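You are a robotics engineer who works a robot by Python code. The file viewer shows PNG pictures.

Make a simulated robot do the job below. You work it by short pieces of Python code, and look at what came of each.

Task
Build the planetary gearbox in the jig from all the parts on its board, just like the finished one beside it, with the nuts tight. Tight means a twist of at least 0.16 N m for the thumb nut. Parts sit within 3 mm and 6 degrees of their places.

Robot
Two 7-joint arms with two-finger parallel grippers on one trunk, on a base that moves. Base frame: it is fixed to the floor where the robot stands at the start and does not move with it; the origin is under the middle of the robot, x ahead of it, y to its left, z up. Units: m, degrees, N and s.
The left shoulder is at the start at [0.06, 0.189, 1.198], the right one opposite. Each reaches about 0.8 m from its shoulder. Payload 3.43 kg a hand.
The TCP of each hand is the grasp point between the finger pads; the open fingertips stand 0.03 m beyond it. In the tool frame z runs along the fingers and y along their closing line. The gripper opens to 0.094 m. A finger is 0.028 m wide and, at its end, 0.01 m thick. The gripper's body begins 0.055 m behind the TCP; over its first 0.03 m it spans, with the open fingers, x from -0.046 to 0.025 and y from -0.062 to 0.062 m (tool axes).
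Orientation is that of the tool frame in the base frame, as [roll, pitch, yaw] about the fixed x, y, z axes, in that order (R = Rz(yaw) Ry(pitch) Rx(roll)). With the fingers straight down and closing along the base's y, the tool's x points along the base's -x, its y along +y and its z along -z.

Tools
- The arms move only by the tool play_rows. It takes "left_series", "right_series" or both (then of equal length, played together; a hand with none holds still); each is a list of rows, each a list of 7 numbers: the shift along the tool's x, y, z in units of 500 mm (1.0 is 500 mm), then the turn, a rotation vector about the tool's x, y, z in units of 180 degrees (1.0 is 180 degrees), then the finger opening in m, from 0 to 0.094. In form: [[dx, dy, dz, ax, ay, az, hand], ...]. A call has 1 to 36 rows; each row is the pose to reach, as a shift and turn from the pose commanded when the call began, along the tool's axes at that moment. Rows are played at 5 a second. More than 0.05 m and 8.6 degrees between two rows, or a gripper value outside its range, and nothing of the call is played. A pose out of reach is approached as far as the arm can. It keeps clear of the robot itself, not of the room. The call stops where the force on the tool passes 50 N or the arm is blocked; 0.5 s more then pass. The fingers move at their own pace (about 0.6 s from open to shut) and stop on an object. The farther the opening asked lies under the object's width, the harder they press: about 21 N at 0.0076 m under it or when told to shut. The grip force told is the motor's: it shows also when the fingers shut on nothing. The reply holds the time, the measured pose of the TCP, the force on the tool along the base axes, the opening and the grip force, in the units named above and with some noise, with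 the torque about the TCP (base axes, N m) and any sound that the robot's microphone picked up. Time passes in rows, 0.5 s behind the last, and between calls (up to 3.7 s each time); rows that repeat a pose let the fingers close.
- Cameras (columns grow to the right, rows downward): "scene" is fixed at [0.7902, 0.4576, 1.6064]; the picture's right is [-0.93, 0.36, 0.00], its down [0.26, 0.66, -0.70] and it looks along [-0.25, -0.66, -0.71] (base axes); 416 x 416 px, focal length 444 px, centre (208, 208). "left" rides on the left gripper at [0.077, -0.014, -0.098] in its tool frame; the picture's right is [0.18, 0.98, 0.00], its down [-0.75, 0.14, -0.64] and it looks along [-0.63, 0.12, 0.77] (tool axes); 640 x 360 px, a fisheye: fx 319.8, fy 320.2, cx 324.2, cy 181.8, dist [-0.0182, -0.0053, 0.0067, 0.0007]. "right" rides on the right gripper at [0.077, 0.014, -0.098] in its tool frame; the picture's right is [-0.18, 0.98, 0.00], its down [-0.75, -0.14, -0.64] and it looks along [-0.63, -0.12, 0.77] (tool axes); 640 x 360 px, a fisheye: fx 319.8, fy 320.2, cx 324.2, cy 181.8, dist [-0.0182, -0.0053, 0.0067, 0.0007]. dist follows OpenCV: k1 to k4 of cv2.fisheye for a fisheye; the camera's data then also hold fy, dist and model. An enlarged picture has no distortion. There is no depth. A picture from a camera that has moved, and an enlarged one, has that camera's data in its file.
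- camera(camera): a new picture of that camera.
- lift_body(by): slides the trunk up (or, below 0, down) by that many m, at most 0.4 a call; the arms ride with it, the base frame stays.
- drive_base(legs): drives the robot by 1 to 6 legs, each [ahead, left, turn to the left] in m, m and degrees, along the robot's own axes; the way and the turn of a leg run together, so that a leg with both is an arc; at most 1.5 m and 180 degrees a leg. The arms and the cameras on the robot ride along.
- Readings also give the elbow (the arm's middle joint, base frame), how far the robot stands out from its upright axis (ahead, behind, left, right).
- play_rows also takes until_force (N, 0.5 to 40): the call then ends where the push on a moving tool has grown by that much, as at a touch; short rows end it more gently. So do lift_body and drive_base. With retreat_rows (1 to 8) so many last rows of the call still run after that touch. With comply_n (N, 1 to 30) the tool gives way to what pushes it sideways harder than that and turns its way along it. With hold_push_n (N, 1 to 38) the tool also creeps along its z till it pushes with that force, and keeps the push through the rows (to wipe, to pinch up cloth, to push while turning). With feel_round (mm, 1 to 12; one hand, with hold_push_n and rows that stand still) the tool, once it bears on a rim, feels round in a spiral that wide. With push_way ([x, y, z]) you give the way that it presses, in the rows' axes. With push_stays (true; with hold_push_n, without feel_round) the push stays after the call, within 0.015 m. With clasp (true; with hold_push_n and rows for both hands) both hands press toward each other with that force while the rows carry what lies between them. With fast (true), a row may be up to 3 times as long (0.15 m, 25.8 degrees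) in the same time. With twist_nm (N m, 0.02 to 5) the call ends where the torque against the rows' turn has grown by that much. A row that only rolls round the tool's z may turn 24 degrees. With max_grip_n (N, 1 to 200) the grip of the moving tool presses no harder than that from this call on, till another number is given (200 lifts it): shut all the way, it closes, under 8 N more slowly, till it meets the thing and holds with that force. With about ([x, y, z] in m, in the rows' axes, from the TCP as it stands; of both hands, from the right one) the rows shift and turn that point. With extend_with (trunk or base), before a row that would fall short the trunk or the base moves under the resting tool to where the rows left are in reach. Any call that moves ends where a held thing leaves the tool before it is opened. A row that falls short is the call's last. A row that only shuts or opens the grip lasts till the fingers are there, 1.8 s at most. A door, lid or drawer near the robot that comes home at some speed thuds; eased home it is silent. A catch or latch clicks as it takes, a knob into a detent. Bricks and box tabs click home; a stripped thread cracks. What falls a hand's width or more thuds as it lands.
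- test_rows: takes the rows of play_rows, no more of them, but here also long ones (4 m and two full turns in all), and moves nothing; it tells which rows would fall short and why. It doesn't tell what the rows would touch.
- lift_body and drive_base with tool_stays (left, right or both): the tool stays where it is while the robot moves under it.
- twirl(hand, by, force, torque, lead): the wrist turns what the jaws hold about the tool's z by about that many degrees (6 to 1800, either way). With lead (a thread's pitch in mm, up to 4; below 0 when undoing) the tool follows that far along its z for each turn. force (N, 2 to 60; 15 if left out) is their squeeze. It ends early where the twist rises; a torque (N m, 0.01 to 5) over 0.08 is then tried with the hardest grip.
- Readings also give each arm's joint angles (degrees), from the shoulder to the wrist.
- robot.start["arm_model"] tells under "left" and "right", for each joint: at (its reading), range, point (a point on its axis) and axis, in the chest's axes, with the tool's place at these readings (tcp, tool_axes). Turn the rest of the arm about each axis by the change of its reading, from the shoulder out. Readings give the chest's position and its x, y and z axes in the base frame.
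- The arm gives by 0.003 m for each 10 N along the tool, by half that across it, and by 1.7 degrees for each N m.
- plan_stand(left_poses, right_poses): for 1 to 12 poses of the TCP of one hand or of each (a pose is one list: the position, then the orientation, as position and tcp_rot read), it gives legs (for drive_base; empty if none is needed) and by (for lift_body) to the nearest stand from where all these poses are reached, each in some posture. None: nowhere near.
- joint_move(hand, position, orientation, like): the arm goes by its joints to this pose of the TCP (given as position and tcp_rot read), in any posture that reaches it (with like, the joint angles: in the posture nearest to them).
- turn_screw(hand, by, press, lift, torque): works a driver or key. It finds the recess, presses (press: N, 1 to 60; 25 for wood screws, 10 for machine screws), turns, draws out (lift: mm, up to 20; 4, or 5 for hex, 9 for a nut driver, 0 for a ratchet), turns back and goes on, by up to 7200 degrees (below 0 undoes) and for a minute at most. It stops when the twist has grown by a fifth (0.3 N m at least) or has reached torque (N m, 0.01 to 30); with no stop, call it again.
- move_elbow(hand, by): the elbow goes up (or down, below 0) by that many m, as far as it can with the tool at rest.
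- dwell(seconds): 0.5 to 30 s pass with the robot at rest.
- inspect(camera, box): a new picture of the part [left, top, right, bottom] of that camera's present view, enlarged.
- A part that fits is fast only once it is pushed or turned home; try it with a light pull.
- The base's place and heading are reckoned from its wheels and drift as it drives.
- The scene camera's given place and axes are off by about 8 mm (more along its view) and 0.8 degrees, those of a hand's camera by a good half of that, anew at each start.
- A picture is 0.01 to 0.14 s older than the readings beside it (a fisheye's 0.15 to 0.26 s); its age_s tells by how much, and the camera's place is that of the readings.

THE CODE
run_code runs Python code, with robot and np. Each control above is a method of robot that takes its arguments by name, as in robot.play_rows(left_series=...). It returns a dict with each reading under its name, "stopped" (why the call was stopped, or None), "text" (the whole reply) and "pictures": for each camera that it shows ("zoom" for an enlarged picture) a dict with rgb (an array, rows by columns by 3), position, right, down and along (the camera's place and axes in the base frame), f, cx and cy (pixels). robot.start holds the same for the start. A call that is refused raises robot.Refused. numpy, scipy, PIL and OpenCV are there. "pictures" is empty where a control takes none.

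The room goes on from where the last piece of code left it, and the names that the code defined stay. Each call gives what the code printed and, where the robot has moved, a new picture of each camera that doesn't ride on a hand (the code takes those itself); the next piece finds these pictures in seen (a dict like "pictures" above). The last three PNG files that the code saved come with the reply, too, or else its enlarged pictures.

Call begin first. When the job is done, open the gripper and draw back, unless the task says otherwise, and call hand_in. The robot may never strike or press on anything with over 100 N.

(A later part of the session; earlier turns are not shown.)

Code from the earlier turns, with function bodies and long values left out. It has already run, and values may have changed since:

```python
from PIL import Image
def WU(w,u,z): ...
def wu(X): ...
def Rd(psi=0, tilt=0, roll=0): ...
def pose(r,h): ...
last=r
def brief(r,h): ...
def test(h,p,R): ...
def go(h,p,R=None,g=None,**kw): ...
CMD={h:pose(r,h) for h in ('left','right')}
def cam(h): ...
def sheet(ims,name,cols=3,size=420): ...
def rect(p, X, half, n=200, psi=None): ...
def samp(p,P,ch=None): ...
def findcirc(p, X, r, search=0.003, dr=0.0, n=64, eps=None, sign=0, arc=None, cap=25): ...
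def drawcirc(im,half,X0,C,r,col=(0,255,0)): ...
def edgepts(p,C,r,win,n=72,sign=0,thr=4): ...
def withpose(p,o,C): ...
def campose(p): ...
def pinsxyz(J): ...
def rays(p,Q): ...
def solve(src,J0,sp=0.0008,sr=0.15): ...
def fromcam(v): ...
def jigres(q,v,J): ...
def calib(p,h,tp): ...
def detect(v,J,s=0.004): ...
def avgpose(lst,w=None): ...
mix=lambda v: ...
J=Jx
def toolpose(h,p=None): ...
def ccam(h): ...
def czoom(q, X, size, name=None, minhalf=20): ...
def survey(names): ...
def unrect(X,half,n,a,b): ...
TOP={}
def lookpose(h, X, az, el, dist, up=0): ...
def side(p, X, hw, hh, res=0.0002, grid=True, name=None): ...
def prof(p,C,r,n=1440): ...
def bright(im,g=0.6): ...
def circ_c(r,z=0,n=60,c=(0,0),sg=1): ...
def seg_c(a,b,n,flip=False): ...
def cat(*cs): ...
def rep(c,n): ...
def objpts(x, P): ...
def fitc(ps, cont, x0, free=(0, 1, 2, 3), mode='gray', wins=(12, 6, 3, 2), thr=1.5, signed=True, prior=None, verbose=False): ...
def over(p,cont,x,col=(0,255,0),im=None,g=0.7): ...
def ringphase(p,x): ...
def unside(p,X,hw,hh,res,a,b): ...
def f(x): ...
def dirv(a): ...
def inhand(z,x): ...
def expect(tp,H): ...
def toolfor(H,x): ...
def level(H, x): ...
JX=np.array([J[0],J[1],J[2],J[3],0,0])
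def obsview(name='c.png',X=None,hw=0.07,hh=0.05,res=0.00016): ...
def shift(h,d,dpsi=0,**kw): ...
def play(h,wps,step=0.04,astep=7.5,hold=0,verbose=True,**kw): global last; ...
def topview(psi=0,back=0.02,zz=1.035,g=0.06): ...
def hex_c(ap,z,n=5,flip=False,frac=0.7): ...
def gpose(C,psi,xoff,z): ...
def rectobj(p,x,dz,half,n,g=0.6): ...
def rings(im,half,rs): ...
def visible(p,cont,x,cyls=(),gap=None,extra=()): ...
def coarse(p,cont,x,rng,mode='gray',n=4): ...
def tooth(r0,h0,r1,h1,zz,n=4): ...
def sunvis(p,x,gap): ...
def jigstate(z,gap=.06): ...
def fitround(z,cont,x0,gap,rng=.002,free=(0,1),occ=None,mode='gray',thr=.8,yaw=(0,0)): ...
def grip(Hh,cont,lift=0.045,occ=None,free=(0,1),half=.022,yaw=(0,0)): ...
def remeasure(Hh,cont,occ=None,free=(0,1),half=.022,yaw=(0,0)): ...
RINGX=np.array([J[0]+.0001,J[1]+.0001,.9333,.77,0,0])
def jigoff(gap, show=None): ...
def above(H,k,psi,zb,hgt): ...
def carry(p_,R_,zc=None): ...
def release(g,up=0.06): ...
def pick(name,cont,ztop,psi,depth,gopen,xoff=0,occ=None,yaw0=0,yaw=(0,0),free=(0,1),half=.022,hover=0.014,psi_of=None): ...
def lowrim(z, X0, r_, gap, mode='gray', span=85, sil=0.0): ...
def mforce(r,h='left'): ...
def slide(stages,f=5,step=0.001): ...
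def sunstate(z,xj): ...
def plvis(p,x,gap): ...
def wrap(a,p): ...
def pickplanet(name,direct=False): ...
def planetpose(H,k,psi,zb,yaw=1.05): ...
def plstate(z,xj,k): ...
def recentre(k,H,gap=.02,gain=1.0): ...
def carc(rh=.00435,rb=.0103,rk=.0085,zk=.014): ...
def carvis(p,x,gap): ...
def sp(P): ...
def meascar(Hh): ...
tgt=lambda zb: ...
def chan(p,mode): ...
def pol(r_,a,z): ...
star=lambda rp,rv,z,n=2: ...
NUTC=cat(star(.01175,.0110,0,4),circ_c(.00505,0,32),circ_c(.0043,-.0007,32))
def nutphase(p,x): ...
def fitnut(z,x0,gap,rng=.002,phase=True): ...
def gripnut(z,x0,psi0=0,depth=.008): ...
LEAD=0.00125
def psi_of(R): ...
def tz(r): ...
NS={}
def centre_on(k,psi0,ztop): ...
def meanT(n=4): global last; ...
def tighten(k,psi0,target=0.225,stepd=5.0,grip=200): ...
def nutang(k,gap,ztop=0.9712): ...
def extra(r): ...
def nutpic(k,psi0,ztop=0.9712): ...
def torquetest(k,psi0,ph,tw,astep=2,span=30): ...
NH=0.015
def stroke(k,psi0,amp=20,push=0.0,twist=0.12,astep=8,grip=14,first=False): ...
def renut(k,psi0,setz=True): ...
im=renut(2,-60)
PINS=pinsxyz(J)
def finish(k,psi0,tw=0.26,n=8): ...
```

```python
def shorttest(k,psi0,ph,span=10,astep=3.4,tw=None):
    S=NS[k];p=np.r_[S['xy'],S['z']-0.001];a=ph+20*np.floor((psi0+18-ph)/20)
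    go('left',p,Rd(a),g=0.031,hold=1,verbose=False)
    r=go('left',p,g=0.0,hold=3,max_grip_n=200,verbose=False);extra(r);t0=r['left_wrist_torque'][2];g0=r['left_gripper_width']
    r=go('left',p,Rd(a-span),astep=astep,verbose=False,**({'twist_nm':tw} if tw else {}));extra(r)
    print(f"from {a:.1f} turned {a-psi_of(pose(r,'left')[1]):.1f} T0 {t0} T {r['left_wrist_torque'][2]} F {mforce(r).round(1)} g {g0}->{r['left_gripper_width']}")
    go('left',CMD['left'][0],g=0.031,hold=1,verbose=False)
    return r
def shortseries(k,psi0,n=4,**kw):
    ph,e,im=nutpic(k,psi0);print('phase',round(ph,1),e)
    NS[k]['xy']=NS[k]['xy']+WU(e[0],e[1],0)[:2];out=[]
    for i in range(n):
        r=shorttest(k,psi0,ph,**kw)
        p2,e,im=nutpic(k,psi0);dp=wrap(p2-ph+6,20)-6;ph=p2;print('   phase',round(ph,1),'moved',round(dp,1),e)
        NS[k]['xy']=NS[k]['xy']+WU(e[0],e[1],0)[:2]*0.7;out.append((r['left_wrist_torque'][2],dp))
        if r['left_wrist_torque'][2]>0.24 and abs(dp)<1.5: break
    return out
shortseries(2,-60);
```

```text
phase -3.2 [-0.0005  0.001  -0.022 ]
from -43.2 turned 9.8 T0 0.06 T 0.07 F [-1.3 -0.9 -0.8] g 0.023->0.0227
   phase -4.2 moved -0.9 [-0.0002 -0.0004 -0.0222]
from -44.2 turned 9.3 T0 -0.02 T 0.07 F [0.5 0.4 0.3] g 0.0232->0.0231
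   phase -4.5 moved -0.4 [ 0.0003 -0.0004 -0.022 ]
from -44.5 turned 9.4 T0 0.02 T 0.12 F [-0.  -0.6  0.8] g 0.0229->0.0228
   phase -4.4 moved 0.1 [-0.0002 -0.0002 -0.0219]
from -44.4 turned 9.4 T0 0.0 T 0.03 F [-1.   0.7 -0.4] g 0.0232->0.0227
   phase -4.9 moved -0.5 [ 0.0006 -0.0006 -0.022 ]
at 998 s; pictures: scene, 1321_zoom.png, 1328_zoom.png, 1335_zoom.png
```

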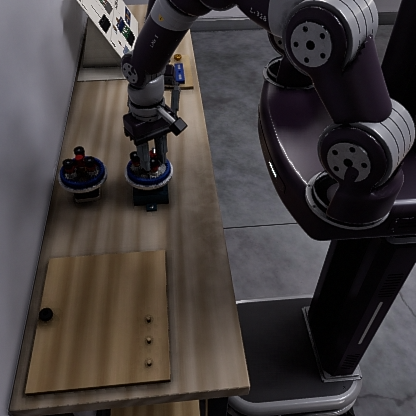

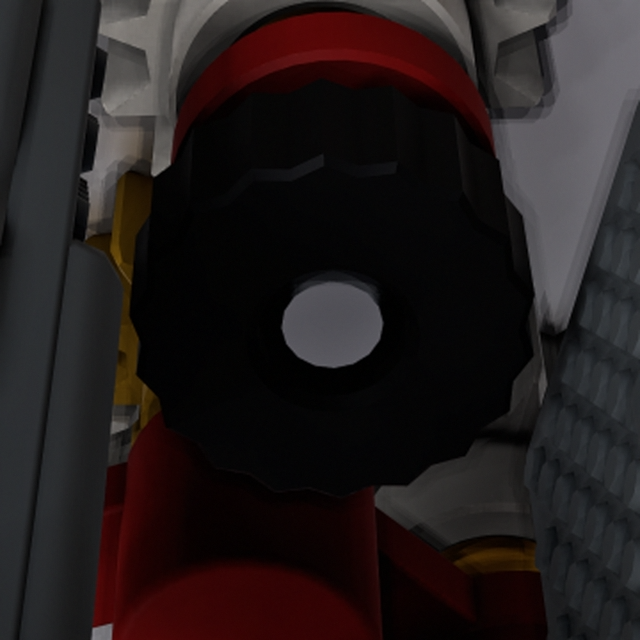

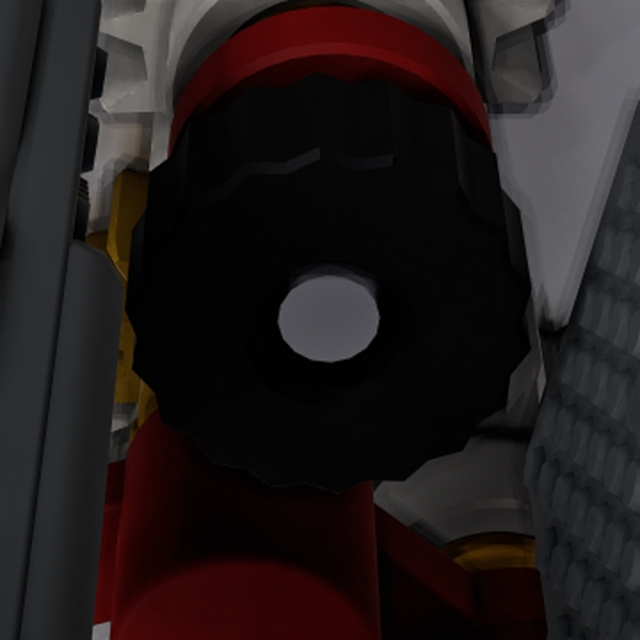

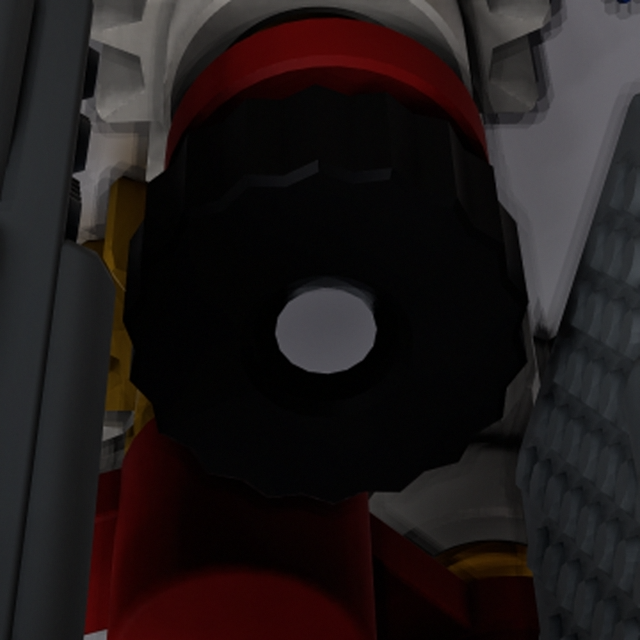

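```python
r=robot.dwell(seconds=0.5);last=r;print(brief(r,'left'))
ph,e,im=nutpic(2,-60);print('phase',round(ph,1),e);ims=[im]
NS[2]['xy']=NS[2]['xy']+WU(e[0],e[1],0)[:2]*0.7
for offs in (-12,-10,-14):
    r=shorttest(2,-60,ph+offs,span=9,astep=3)
    p2,e,im=nutpic(2,-60);print('   phase',round(p2,1),'moved',round(wrap(p2-ph+6,20)-6,1),e);ph=p2;ims.append(im)
    NS[2]['xy']=NS[2]['xy']+WU(e[0],e[1],0)[:2]*0.7
sheet(ims,'a.png',cols=4,size=330)
```

```text
left t=998.8 wuz=[ 0.6746 -0.1265  0.9916] rot=[  0.1    0.18 -59.5 ] F=[ 0.4 -0.2 -0.1] T=[-0.04 -0.02 -0.06] g=0.0305 gf=0.0 stop=None
phase -4.1 [-0.0004  0.0005 -0.0221]
from -56.1 turned 7.9 T0 -0.05 T 0.24 F [ 0.9 -0.2  0.2] g 0.0227->0.0226
   phase -6.6 moved -2.6 [-0.0002 -0.0001 -0.022 ]
from -56.6 turned 8.1 T0 0.03 T 0.27 F [ 2.5  0.8 -0.2] g 0.0225->0.0224
   phase -8.1 moved -1.4 [ 0.0002  0.0003 -0.0223]
from -42.1 turned 8.3 T0 -0.02 T 0.19 F [ 0.2 -1.3 -0.1] g 0.023->0.023
   phase -8.6 moved -0.6 [ 0.0002 -0.0003 -0.022 ]
at 1013 s; pictures: scene, a.png
```

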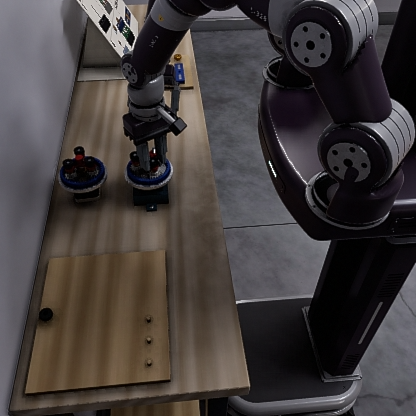

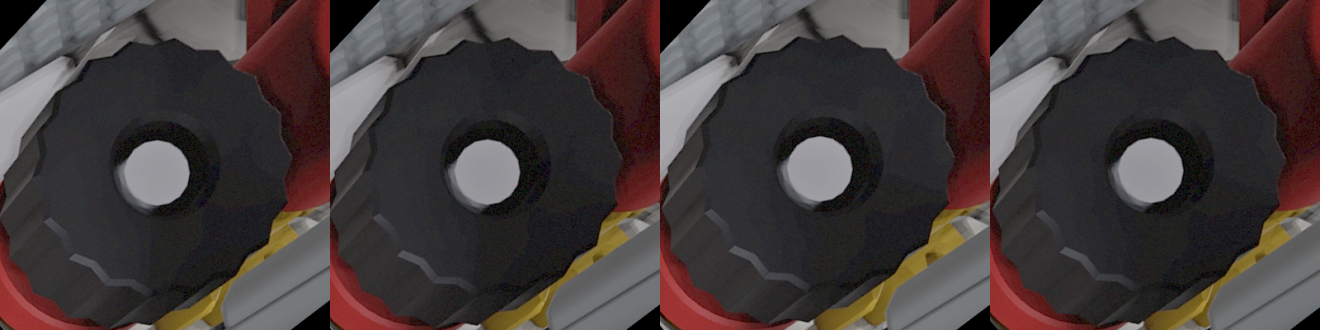

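```python
def turnat(k,a,span=10,astep=3.4):
    S=NS[k];p=np.r_[S['xy'],S['z']-0.001]
    go('left',p,Rd(a),g=0.031,hold=1,verbose=False)
    r=go('left',p,g=0.0,hold=3,max_grip_n=200,verbose=False);extra(r);t0=r['left_wrist_torque'][2];g0=r['left_gripper_width']
    r=go('left',p,Rd(a-span),astep=astep,verbose=False);extra(r)
    print(f"from {a:.1f} turned {a-psi_of(pose(r,'left')[1]):.1f} T0 {t0} T {r['left_wrist_torque'][2]} F {mforce(r).round(1)} g {g0}->{r['left_gripper_width']}")
    go('left',CMD['left'][0],g=0.031,hold=1,verbose=False)
    return r
for i in range(4):
    r=turnat(2,ph-50,span=10)
    p2,e,im=nutpic(2,-60);dp=wrap(p2-ph+6,20)-6;ph+=dp;print('   phase',round(ph,1),'moved',round(dp,1),e)
    NS[2]['xy']=NS[2]['xy']+WU(e[0],e[1],0)[:2]*0.7
    if r['left_wrist_torque'][2]>0.25 and abs(dp)<0.8: break
zr=obsview('a.png',WU(J[0],J[1],.95),0.06,0.035,0.00012)
```

```text
from -58.6 turned 9.0 T0 0.01 T 0.3 F [-1.2 -0.3 -0.1] g 0.022->0.0219
   phase -10.3 moved -1.7 [ 0.0005 -0.0002 -0.0219]
from -60.3 turned 8.9 T0 0.01 T 0.28 F [-1.3 -0.3 -0.4] g 0.0225->0.0222
   phase -11.5 moved -1.2 [-0.0008  0.0001 -0.0214]
from -61.5 turned 8.9 T0 0.02 T 0.27 F [ 2.2  0.2 -0.2] g 0.0227->0.0222
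   phase -12.7 moved -1.1 [-0.0001  0.0006 -0.0223]
from -62.7 turned 8.9 T0 0.01 T 0.26 F [-0.4 -0.4  0.4] g 0.0226->0.0223
   phase -13.8 moved -1.1 [-0.0007 -0.     -0.0219]
at 1031 s; pictures: scene, a.png
```

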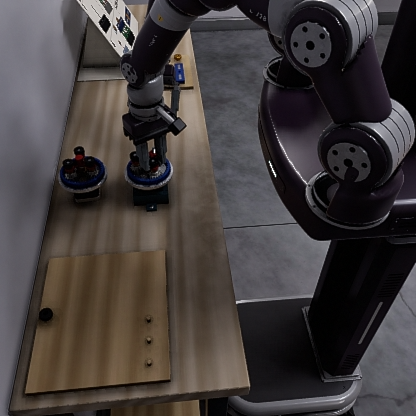

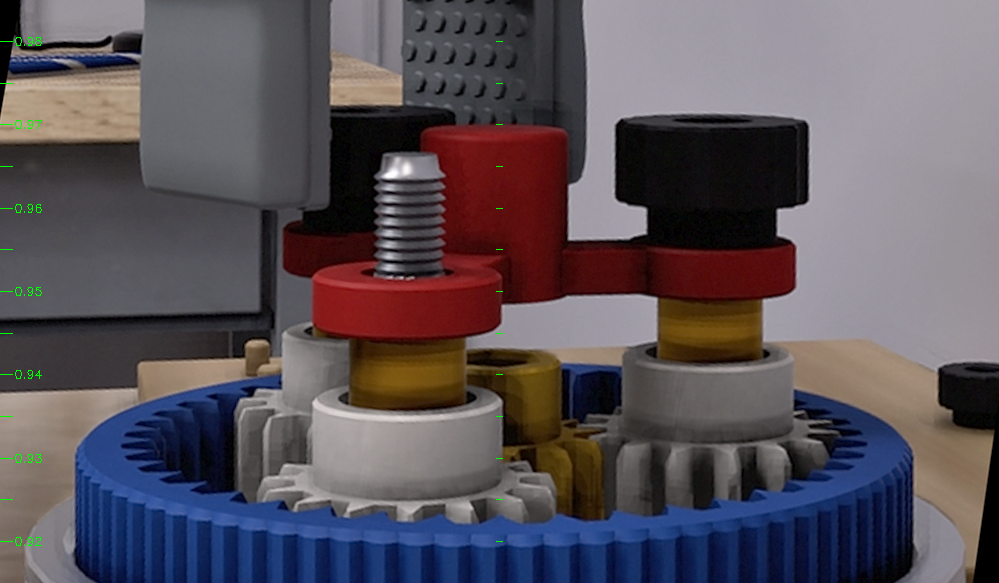

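```python
shift('left',[0,0,0.048],step=0.012)
go('left',WU(0.72,0.0,1.04),Rd(0),g=0.04,verbose=False)
go('left',WU(0.82,0.18,0.98),Rd(0),verbose=False)
r=go('left',WU(0.845,0.181,0.93),Rd(0),step=.02,hold=3)
NZ=0.8765
X=WU(.887,.181,NZ)
q=ccam('left');z=czoom(q,X-[0,0,.005],0.025);ZS=z
x,info,c=fitnut(z,np.r_[wu(X),0,0,0],.04,.005);print(x,info);xn=x.copy()
Image.fromarray(over(z,c,x,g=.45)).save('a.png')
off=CMD['left'][0]-z['tp'][0];print('off',wu(off))
psi=wrap(xn[3],20);RT=Rd(psi,-18)
GP=WU(xn[0],xn[1],NZ-.0045)-RT.apply([0.003,0,0.027]);print(wu(GP),psi)
print(test('left',GP+off,RT),test('left',GP+off+[0,0,.03],RT))
for nme,P in (('tip front',[-.0145,0,.03]),('tip rear',[.0145,0,.03]),('body',[-.046,0.02,-.055]),('body2',[-.046,-0.02,-.055])): print(nme,wu(GP+RT.apply(P)))
```

```text
left t=1032.6 wuz=[ 0.6734 -0.1255  1.0389] rot=[ -0.08   0.29 -59.8 ] F=[ 1.6 -0.2  1. ] T=[-0.    0.01 -0.02] g=0.0312 gf=0.0 stop=None
left t=1038.3 wuz=[0.8436 0.1792 0.9278] rot=[-0.1  0.1  0.5] F=[ 0.1  0.2 -0.1] T=[-0.01  0.04  0.01] g=0.0402 gf=0.1 stop=None
[ 0.8822  0.1804  0.8765 -7.691   0.      0.    ] n=185/208 inl=71 med=1.91
off [0.0012 0.0012 0.001 ]
[0.8767 0.1812 0.8986] -7.6910458249621065
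every row is in reach every row is in reach
tip front [0.8996 0.1781 0.8746]
tip rear [0.8723 0.1818 0.8656]
body [0.9059 0.1974 0.9651]
body2 [0.9006 0.1578 0.9651]
at 1038 s; pictures: scene, a.png
```

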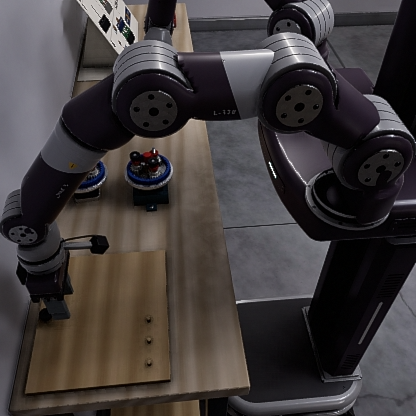

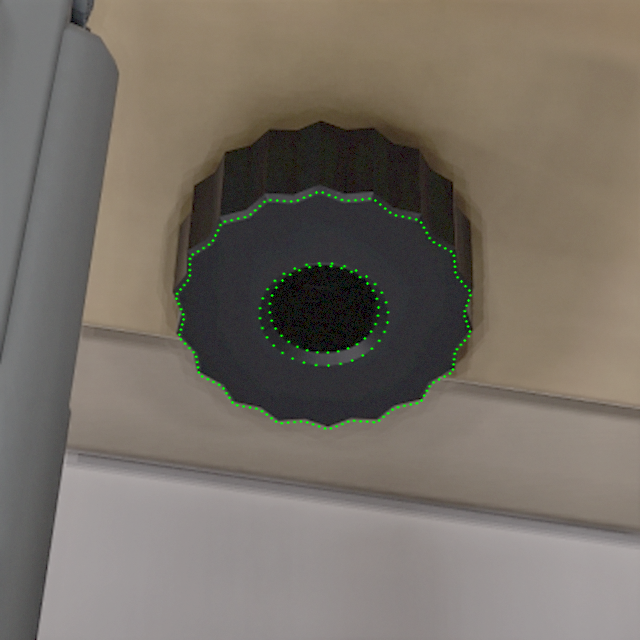

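```python
go('left',GP+off+WU(-.02,0,.035),RT,g=0.036,step=.02)
r=go('left',GP+off+[0,0,.018],step=.008,hold=3,until_force=4);print('reach',r['stands out'][0]+0.3004)
q=ccam('left');z=czoom(q,WU(*xn[:3])-[0,0,.005],0.025)
x,info,c=fitnut(z,xn,.036,.003,False);print(x,info);im0=over(z,c,x,g=.45)
off=CMD['left'][0]-z['tp'][0]
GP=WU(x[0],x[1],NZ-.0045)-RT.apply([0.003,0,0.027])
r=go('left',GP+off,step=.006,hold=3,until_force=4)
q=ccam('left');z=czoom(q,WU(*xn[:3])-[0,0,.005],0.025)
x,info,c=fitnut(z,x,.036,.002,False);Hh=inhand(z,x);print(x,info,Hh[0])
sheet([im0,over(z,c,x,g=.45)],'a.png',cols=2,size=560)
```

```text
left t=1039.4 wuz=[0.8573 0.1828 0.9334] rot=[ -1.15 -17.98  -7.24] F=[ 0.9  0.2 -0.4] T=[-0.    0.04  0.01] g=0.0361 gf=0.0 stop=None
left t=1041.2 wuz=[0.877  0.1817 0.9157] rot=[ -1.12 -17.88  -7.14] F=[-0.3  0.1  0.1] T=[ 0.   -0.01  0.  ] g=0.0361 gf=0.0 stop=None
reach 0.9024
[ 0.8828  0.1798  0.8765 -7.691   0.      0.    ] n=172/208 inl=80 med=1.13
left t=1042.6 wuz=[0.8762 0.1804 0.898 ] rot=[ -1.23 -17.77  -7.26] F=[0.3 0.1 0.1] T=[0.   0.03 0.02] g=0.0361 gf=0.1 stop=None
[ 0.8829  0.1801  0.8765 -7.691   0.      0.    ] n=193/208 inl=66 med=1.69 [0.0012 0.0004 0.0232]
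at 1043 s; pictures: scene, a.png
```

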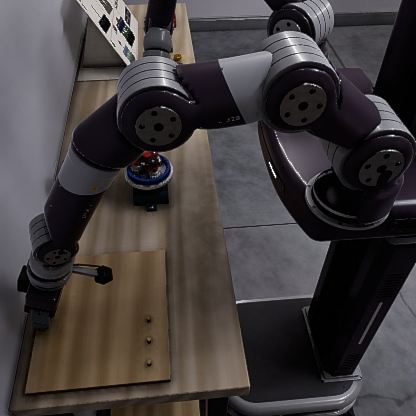

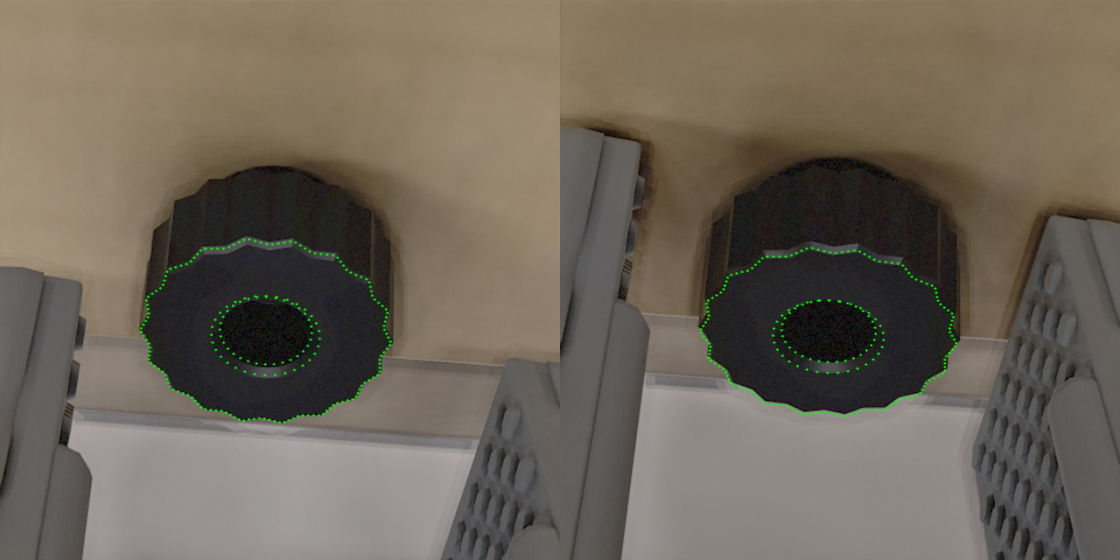

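```python
r=go('left',CMD['left'][0]+CMD['left'][1].apply([0,.0004,0]),hold=1,verbose=False)
r=go('left',CMD['left'][0],g=0.0,hold=4,max_grip_n=200);extra(r)
r=shift('left',[-0.003,0,0.012],step=.006)
r=shift('left',[-0.087,0,0.0],step=.015,hold=2);extra(r)
q=ccam('left');x0=expect(q['tp'],Hh);z=czoom(q,WU(*x0[:3])-[0,0,.005],0.025);im0=over(z,NUTC,x0,g=.45)
print(test('left',CMD['left'][0]-[0,0,.016],CMD['left'][1]))
r=shift('left',[0,0,-0.016],step=.0008,until_force=3)
r=go('left',CMD['left'][0],g=0.036,hold=3);extra(r)
xs_=expect(toolpose('left'),Hh);print(xs_)
r=shift('left',[0,0,0.03],step=.01)
TOP['nutC']=WU(xs_[0],xs_[1],NZ)
r=go('left',*gpose(TOP['nutC'],0,0.0,0.921),g=0.04,hold=3)
q=ccam('left');z=czoom(q,TOP['nutC']-[0,0,.005],0.02);ZS=z
sheet([im0,bright(z['rgb'],.45)],'a.png',cols=2,size=500)
```

```text
left t=1044.5 wuz=[0.8764 0.1809 0.8982] rot=[ -1.13 -17.68  -7.24] F=[ 0.   0.  -0.1] T=[ 0.02 -0.01  0.02] g=0.023 gf=21.4 stop=None
left t=1045.4 wuz=[0.8733 0.1812 0.9099] rot=[ -1.13 -17.68  -7.24] F=[ 0.2  0.6 -1.2] T=[ 0.05 -0.02  0.  ] g=0.023 gf=20.8 stop=None
left t=1047.5 wuz=[0.7874 0.1805 0.9098] rot=[ -1.13 -17.68  -7.24] F=[-0.1 -0.3  0.2] T=[-0.01 -0.02  0.  ] g=0.023 gf=20.9 stop=None
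every row is in reach
left t=1051.6 wuz=[0.7861 0.1812 0.8988] rot=[ -1.23 -17.67  -7.26] F=[-0.3 -0.2 -0.5] T=[ 0.01 -0.02 -0.01] g=0.023 gf=21.2 stop=stopped in row 18 (left hand): the force on the tool changed by as much as was asked; the commanded 
left t=1052.7 wuz=[0.7877 0.1803 0.8976] rot=[ -1.13 -17.68  -7.24] F=[-0.1 -0.2 -0.1] T=[0.03 0.01 0.04] g=0.0359 gf=0.1 stop=None
[ 0.7938  0.1805  0.8759 -7.6582  0.0809  0.1203]
left t=1053.8 wuz=[0.7847 0.1802 0.9275] rot=[ -1.13 -17.68  -7.24] F=[-1.   0.3 -0.2] T=[-0.01 -0.01 -0.03] g=0.0359 gf=0.0 stop=None
left t=1055.1 wuz=[0.7912 0.1795 0.921 ] rot=[ 0.1 -0.1  0.4] F=[-0.1  0.3  0.1] T=[-0.05 -0.    0.02] g=0.0401 gf=0.2 stop=None
at 1055 s; pictures: scene, a.png
```

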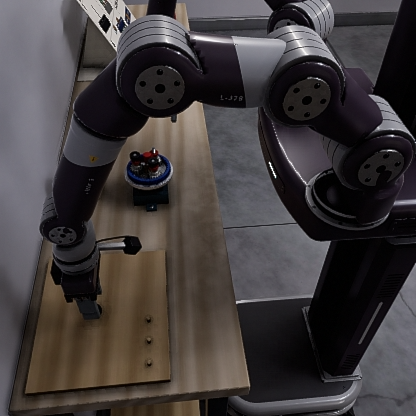

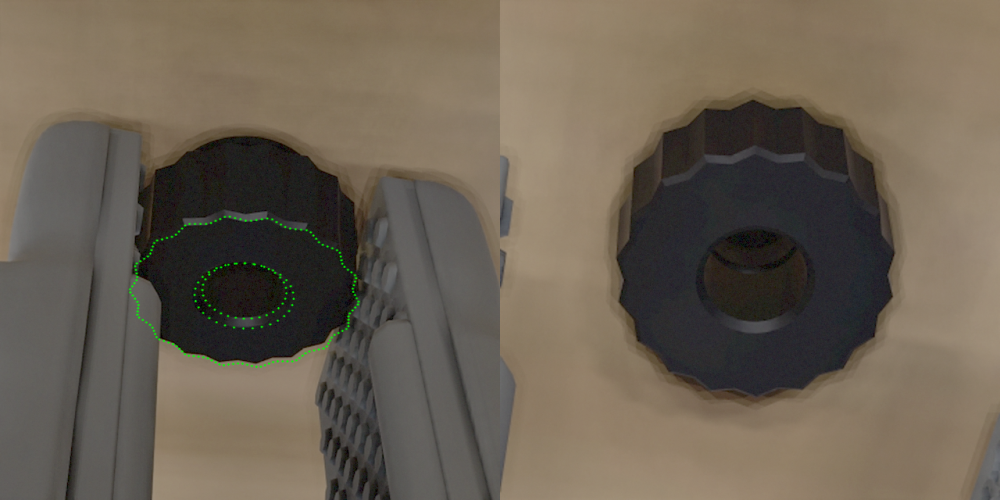

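```python
H,ims=gripnut(ZS,np.r_[wu(TOP['nutC'])[:2],NZ,0,0,0],depth=.008)
r=carry(*above(H,1,60,J[2]+.024,NH),1.045)
q=ccam('left');z=czoom(q,PINS[1]+[0,0,.012],.03)
x,info,c=fitnut(z,expect(z['tp'],H),.023,.002,False);H=inhand(z,x);print('held',x,info,H[0])
zz,d,xr,xj,im2=jigoff(.023)
C,rr,s=findcirc(z,PINS[1]+WU(*d),0.003,0.002);e=wu(C)-x[:3];print('pin B',wu(C),s,'stored+d',wu(PINS[1])+d,'needed',e)
im=over(z,c,x,g=.45);over(z,circ_c(.003,0,24),np.r_[wu(C),0,0,0],(255,0,0),im)
sheet(ims+[im],'b.png',cols=2,size=500)
if np.hypot(*e[:2])<0.004:
    shift('left',[e[0],e[1],-0.02],step=.006,hold=3,until_force=3)
zr=obsview('a.png',PINS[1]+[0,0,.003],0.03,0.025,0.00008)
```

```text
hover [ 0.7928  0.1806  0.8765 -7.1613  0.      0.    ] n=180/208 inl=83 med=1.11
left t=1057.5 wuz=[0.7916 0.1802 0.8976] rot=[ 0.1  -0.01 -6.6 ] F=[-0.1 -0.1 -0.1] T=[-0.01 -0.01 -0.04] g=0.0362 gf=0.2 stop=None
down [ 0.7916  0.1801  0.8765 -7.1613  0.      0.    ] n=170/208 inl=91 med=0.92 [ 0.001  -0.0006  0.0218]
left t=1059.5 wuz=[0.7921 0.1787 0.8981] rot=[ 0.21  0.09 -6.6 ] F=[0.  0.3 0.6] T=[ 0.01 -0.03  0.  ] g=0.023 gf=21.0 stop=None
left t=1060.6 wuz=[0.791  0.1795 0.9273] rot=[ 0.21  0.09 -6.6 ] F=[-0.4 -0.1  0.1] T=[-0.02 -0.01 -0.05] g=0.023 gf=21.5 stop=None
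held [ 0.7918  0.1801  0.9063 -7.2008  0.0104  0.0717] n=131/161 inl=66 med=0.98 [-0.0001 -0.0001  0.0218]
left t=1066.7 wuz=[ 0.6749 -0.1751  1.0291] rot=[-0.01  0.23 60.3 ] F=[ 0.2 -0.1 -0.2] T=[ 0.   -0.01  0.03] g=0.023 gf=21.0 stop=None
held [ 0.6747 -0.1744  1.0079 59.659  -0.248   0.0561] n=136/162 inl=97 med=0.46 [-0.0001 -0.0002  0.0218]
ring [ 0.6871 -0.1494  0.9327 -0.7298  0.      0.    ] n=153/188 inl=122 med=0.33
pins [ 0.6869 -0.1493  0.9686  0.4     0.      0.    ] n=18/24 inl=14 med=0.53
pin B [ 0.6737 -0.1726  0.9686] 2.9336133 stored+d [ 0.6737 -0.1728  0.9686] needed [-0.001   0.0018 -0.0392]
left t=1068.3 wuz=[ 0.6752 -0.1731  1.0104] rot=[-0.01  0.23 60.3 ] F=[ 0.   0.1 -0. ] T=[ 0.02  0.01 -0.01] g=0.023 gf=21.0 stop=None
at 1068 s; pictures: scene, b.png, a.png
```

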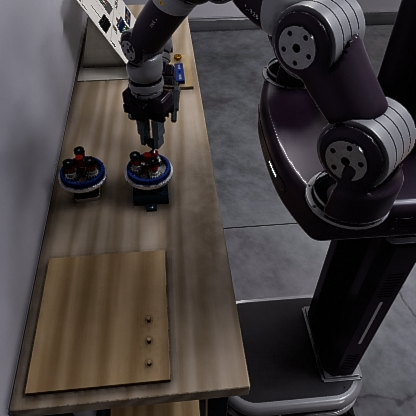

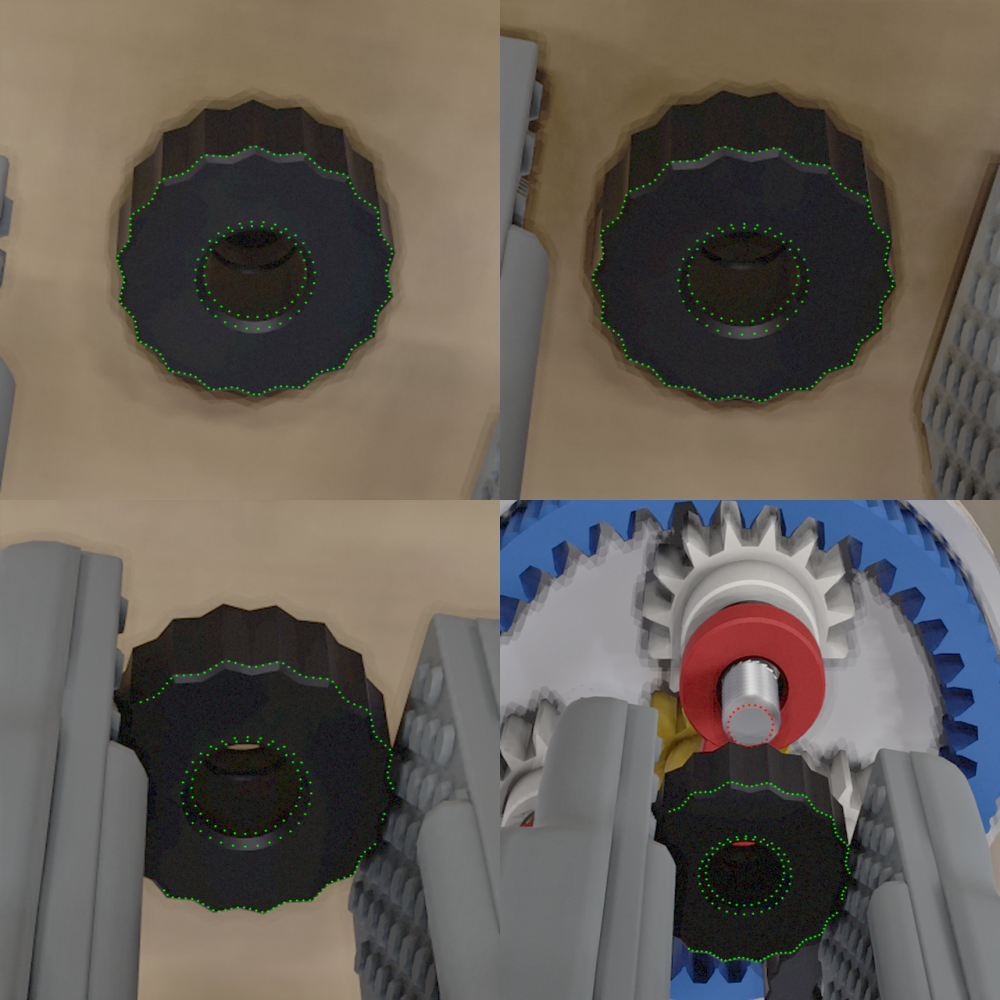

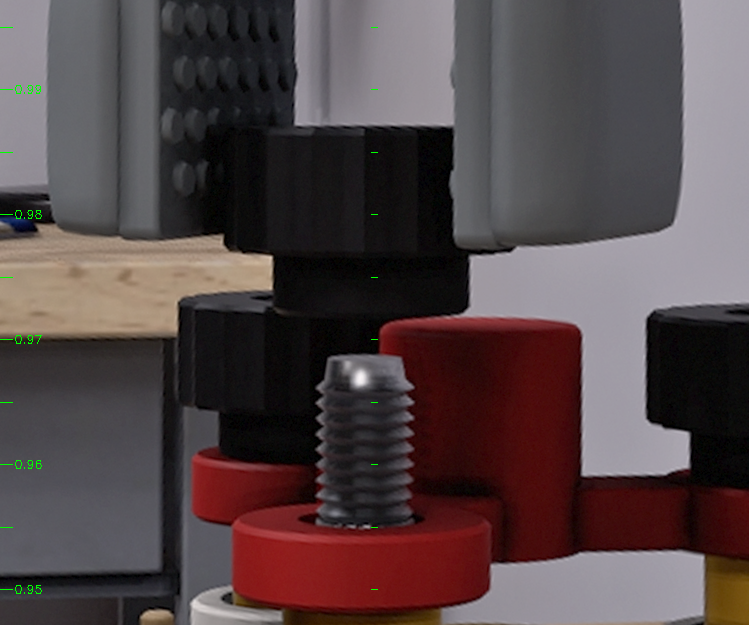

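```python
shift('left',[-0.0005,0.0003,0],hold=1)
r=shift('left',[0,0,-0.008],step=0.0006,until_force=3,hold=3)
if r['stopped'] is None:
    F=mforce(r);cor=F[:2]*0.0002 if np.hypot(*F[:2])>0.9 else np.zeros(2)
    r=shift('left',[cor[0],cor[1],-0.009],step=0.0006,until_force=3)
print(wu(CMD['left'][0]))
zr=obsview('a.png',PINS[1]+[0,0,-.003],0.03,0.022,0.00008)
if r['stopped'] and 0.994<CMD['left'][0][2]<1.0:
    NS[1]=dict(xy=CMD['left'][0][:2].copy(),z=CMD['left'][0][2],turn=0)
    r=stroke(1,60,push=0.0008,first=True)
    for i in range(2): r=stroke(1,60,push=0.0006)
    im=renut(1,60)
    for i in range(7):
        r=stroke(1,60,push=0.0005)
        if r['stopped']: break
    zr=obsview('b.png',PINS[1]+[0,0,-.003],0.03,0.022,0.00008)
```

```text
left t=1068.8 wuz=[ 0.6732 -0.173   1.0095] rot=[-0.01  0.23 60.2 ] F=[ 0.5 -0.2 -0.5] T=[-0.    0.05  0.  ] g=0.023 gf=21.4 stop=None
left t=1072.4 wuz=[ 0.674  -0.1724  1.0008] rot=[-0.01  0.23 60.3 ] F=[ 0.1 -0.  -0.2] T=[ 0.02 -0.03  0.01] g=0.023 gf=21.0 stop=None
left t=1075.0 wuz=[ 0.6732 -0.1732  0.9973] rot=[ 0.08  0.29 60.2 ] F=[ 0.4 -0.1  0. ] T=[ 0.06  0.02 -0.01] g=0.023 gf=21.4 stop=stopped in row 11 (left hand): the force on the tool changed by as much as was asked; the commanded 
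[ 0.6725 -0.1716  0.9973]
  20 tot    20 z 0.9973 F0 [ 0.4 -0.1  0. ] F [-0.4 -0.1  2.7] Tz 0.03 g 0.023
  40 tot    60 z 0.9972 F0 [ 1.2  0.  -0.1] F [ 2.6 -0.7  2.1] Tz 0.04 g 0.0231
  40 tot    99 z 0.9971 F0 [1.7 0.1 1. ] F [2.9 0.2 2.2] Tz 0.04 g 0.0231
ring [ 0.686  -0.1492  0.9323 -0.5171  0.      0.    ] n=140/156 inl=114 med=0.32
pins [ 0.6863 -0.1492  0.9682  0.4     0.      0.    ] n=13/37 inl=7 med=0.61
nut [ 0.6727 -0.1725  0.9749 -2.2711  0.      0.    ] n=157/200 inl=92 med=0.79 in hand [ 0.0004 -0.0004  0.0217] pin [ 0.6727 -0.1727  0.9749]
  40 tot   139 z 0.9964 F0 [-0.4  0.2  1.2] F [-0.6  1.9  3.2] Tz 0.05 g 0.0229
  40 tot   179 z 0.9963 F0 [ 0.5 -0.2  0.2] F [-0.2  0.6  2.7] Tz 0.02 g 0.0225
  40 tot   218 z 0.9961 F0 [ 0.1 -0.5  0.2] F [-0.8 -1.2 -0.1] Tz -0.01 g 0.0224
  40 tot   258 z 0.9960 F0 [-0.2 -0.  -0.1] F [-0.4  0.2  2.8] Tz 0.0 g 0.0224
  40 tot   298 z 0.9959 F0 [ 0.5 -0.   0.1] F [-0.4  0.2  3.1] Tz 0.02 g 0.023
  40 tot   338 z 0.9957 F0 [-0.3 -0.4  0. ] F [-1.1  0.5  2.9] Tz 0.0 g 0.023
  40 tot   378 z 0.9956 F0 [ 0.5 -0.6  0.2] F [-0.5  0.7  2.8] Tz 0.05 g 0.0231
at 1122 s; pictures: scene, a.png, b.png
```

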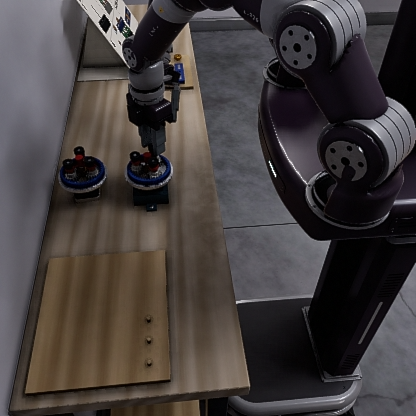

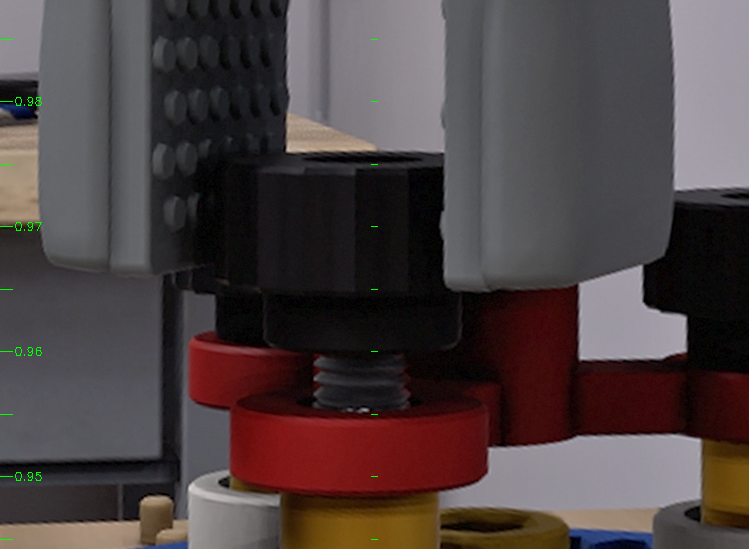

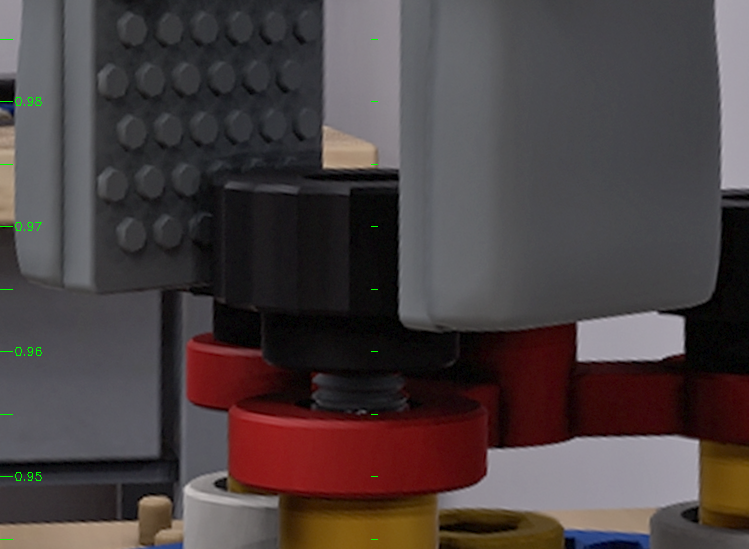

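```python
for i in range(34):
    r=stroke(1,60,astep=8 if i<20 else 5)
    if r['stopped']: break
zr=obsview('a.png',PINS[1]+[0,0,-.003],0.03,0.022,0.00008)
```

```text
40 tot   418 z 0.9954 F0 [ 0.1 -0.1  0. ] F [-0.7  0.5 -0.5] Tz 0.0 g 0.0234
  40 tot   457 z 0.9953 F0 [ 0.1 -0.1  0. ] F [-1.1 -0.2  0.4] Tz 0.0 g 0.0229
  40 tot   497 z 0.9952 F0 [-0.  -0.4  0.1] F [-1.   0.1  0.2] Tz 0.01 g 0.0228
  40 tot   537 z 0.9950 F0 [-0.4 -0.1 -0.2] F [-1.1  0.1  0.5] Tz 0.01 g 0.0223
  40 tot   576 z 0.9949 F0 [-0.2  0.4 -0. ] F [2. 0. 0.] Tz -0.04 g 0.0225
  40 tot   616 z 0.9948 F0 [ 1.6 -0.2  0.2] F [-0.5  0.1  2.3] Tz 0.02 g 0.0227
  40 tot   656 z 0.9946 F0 [-0.4  0.1 -0. ] F [-0.5 -0.5  0.2] Tz 0.02 g 0.0233
  39 tot   695 z 0.9945 F0 [ 1.  -0.2  0.1] F [-0.3  1.5  0.2] Tz 0.0 g 0.0235
  40 tot   735 z 0.9943 F0 [ 0.1 -0.2  0.2] F [-0.9  0.1  0.4] Tz 0.01 g 0.0233
  40 tot   775 z 0.9942 F0 [-0.3  0.6  0. ] F [-1.4 -0.1 -0.4] Tz -0.01 g 0.0232
  39 tot   814 z 0.9941 F0 [-0.  -0.2  0. ] F [-1.2  0.   0.2] Tz 0.03 g 0.0227
  40 tot   854 z 0.9939 F0 [ 0.7 -0.   0.5] F [-0.7  0.1 -0. ] Tz -0.02 g 0.0224
  40 tot   893 z 0.9938 F0 [ 0.9 -0.   0. ] F [-0.3  0.3 -0.6] Tz -0.01 g 0.0226
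  40 tot   933 z 0.9937 F0 [-0.3 -0.3  0.3] F [-1.  -0.1  0. ] Tz 0.0 g 0.022
  40 tot   973 z 0.9935 F0 [1.3 0.2 0.2] F [2.5 0.6 2.1] Tz 0.05 g 0.0225
  40 tot  1013 z 0.9934 F0 [ 0.5 -0.4  0. ] F [-1.2  0.1 -0.3] Tz 0.01 g 0.023
  40 tot  1053 z 0.9932 F0 [ 1.2 -0.3 -0. ] F [-0.1  1.   0.2] Tz 0.01 g 0.0233
  40 tot  1092 z 0.9931 F0 [ 0.3 -0.1  0. ] F [-1.   0.1  0.2] Tz -0.03 g 0.0232
  40 tot  1132 z 0.9930 F0 [-0.3 -0.  -0.1] F [-0.6  0.2  0.3] Tz -0.02 g 0.0232
  40 tot  1172 z 0.9928 F0 [ 1.  -0.1  0.2] F [ 1.7  0.4 -0.1] Tz 0.01 g 0.0231
  40 tot  1211 z 0.9927 F0 [ 1.1 -0.3  0.1] F [-0.3 -0.2  0.2] Tz 0.01 g 0.0225
  40 tot  1251 z 0.9926 F0 [1.2 0.3 0.1] F [2.8 0.2 0.1] Tz 0.03 g 0.0225
  40 tot  1291 z 0.9924 F0 [-0.5 -0.2  0.1] F [-1.2  0.2 -0.1] Tz 0.01 g 0.0227
  40 tot  1331 z 0.9923 F0 [-0.6 -0.2  0.2] F [ 3.  -0.2 -0.4] Tz 0.03 g 0.023
  40 tot  1370 z 0.9921 F0 [ 1.3 -0.2  0.2] F [ 3.5 -0.2  0.2] Tz 0.03 g 0.023
  40 tot  1410 z 0.9920 F0 [ 0.7 -0.1  0.2] F [-0.7 -0.2  0.2] Tz 0.0 g 0.0232
EXTRA {'stopped in row 8 (left hand)': 'the torque grew by the amount asked; the commanded pose is now the measured one'}
  32 tot  1442 z 0.9919 F0 [-0.3 -0.   1.5] F [ 0.2 -0.5  0.2] Tz -0.13 g 0.0227
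at 1247 s; pictures: scene, a.png
```

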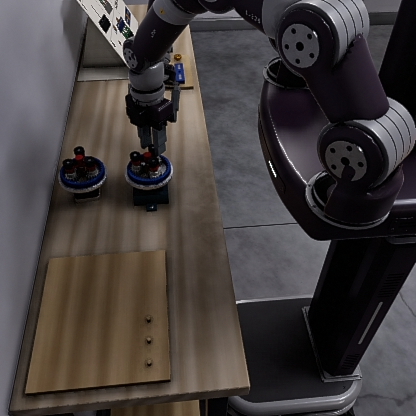

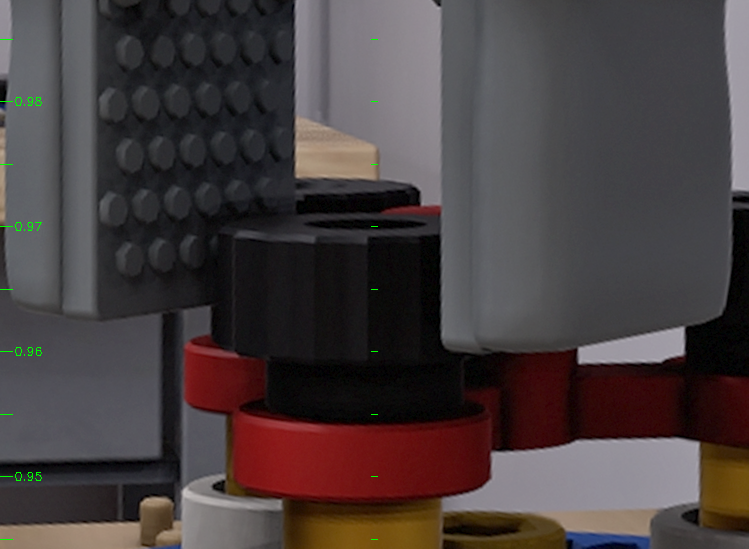

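```python
def tightseries(k,psi0,n=14,fixz=True):
    ph,e,im=nutpic(k,psi0);print('phase',round(ph,1),e)
    NS[k]['xy']=NS[k]['xy']+WU(e[0],e[1],0)[:2]
    if fixz: NS[k]['z']+=e[2]+0.0222
    a=psi0+14;cum=0;good=0
    for i in range(n):
        r=turnat(k,a,span=12,astep=4)
        p2,e,im=nutpic(k,psi0);dp=wrap(p2-ph+6,20)-6;ph=p2;cum+=dp;T=r['left_wrist_torque'][2]
        print('    moved',round(dp,1),'cum',round(cum,1),e[:2])
        NS[k]['xy']=NS[k]['xy']+WU(e[0],e[1],0)[:2]*0.7
        if T>=0.25 and abs(dp)<2.5:
            good+=1
            if good>=2: break
        if abs(dp)<2.5 and T<0.22: a-=7
        else: a+=dp
        if a<psi0-8: a+=22.5
tightseries(1,60)
```

```text
phase 2.6 [-0.0001 -0.0012 -0.0213]
from 74.0 turned 11.7 T0 0.02 T 0.16 F [-0.5  0.1 -0.3] g 0.0228->0.0228
    moved -10.8 cum -10.8 [ 0.0006 -0.0004]
from 63.2 turned 11.5 T0 0.02 T 0.19 F [1.2 2.  0.6] g 0.0225->0.0226
    moved -12.4 cum -23.2 [-0.0002  0.0007]
from 73.3 turned 11.6 T0 0.02 T 0.17 F [-0.2  0.   2.2] g 0.0229->0.0222
    moved -0.8 cum -24.0 [-0.0003 -0.0003]
from 66.3 turned 11.3 T0 0.0 T 0.19 F [-1.1 -0.1  0.4] g 0.0228->0.0221
    moved -5.2 cum -29.2 [-0.0004  0.0002]
from 61.1 turned 11.7 T0 0.0 T 0.21 F [-1.1 -0.3  0.6] g 0.0227->0.0223
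    moved -4.6 cum -33.8 [-0.0004 -0.0004]
from 56.5 turned 11.6 T0 -0.04 T 0.18 F [-0.7 -0.6 -1.2] g 0.0228->0.0222
    moved -5.4 cum -39.2 [ 0.0004 -0.0008]
from 73.5 turned 11.4 T0 0.06 T 0.21 F [-0.9  0.5 -0.2] g 0.0225->0.0225
    moved -11.4 cum -50.6 [0.0001 0.001 ]
from 62.2 turned 11.4 T0 0.01 T 0.28 F [-0.9 -0.   0.9] g 0.0223->0.0223
    moved -12.0 cum -62.6 [0.0001 0.    ]
from 72.7 turned 11.6 T0 0.03 T 0.07 F [-0.7 -0.6  0. ] g 0.0229->0.0224
    moved 0.0 cum -62.6 [ 0.0002 -0.    ]
from 65.7 turned 11.5 T0 0.0 T 0.28 F [-1.2 -1.  -0.5] g 0.0228->0.0224
    moved -1.6 cum -64.1 [-0.0001 -0.0002]
from 64.1 turned 11.5 T0 -0.03 T 0.27 F [ 0.3 -0.1 -0.7] g 0.0227->0.0221
    moved -1.3 cum -65.4 [-0.0005  0.0005]
at 1300 s; pictures: scene, 1682_zoom.png, 1689_zoom.png, 1696_zoom.png
```

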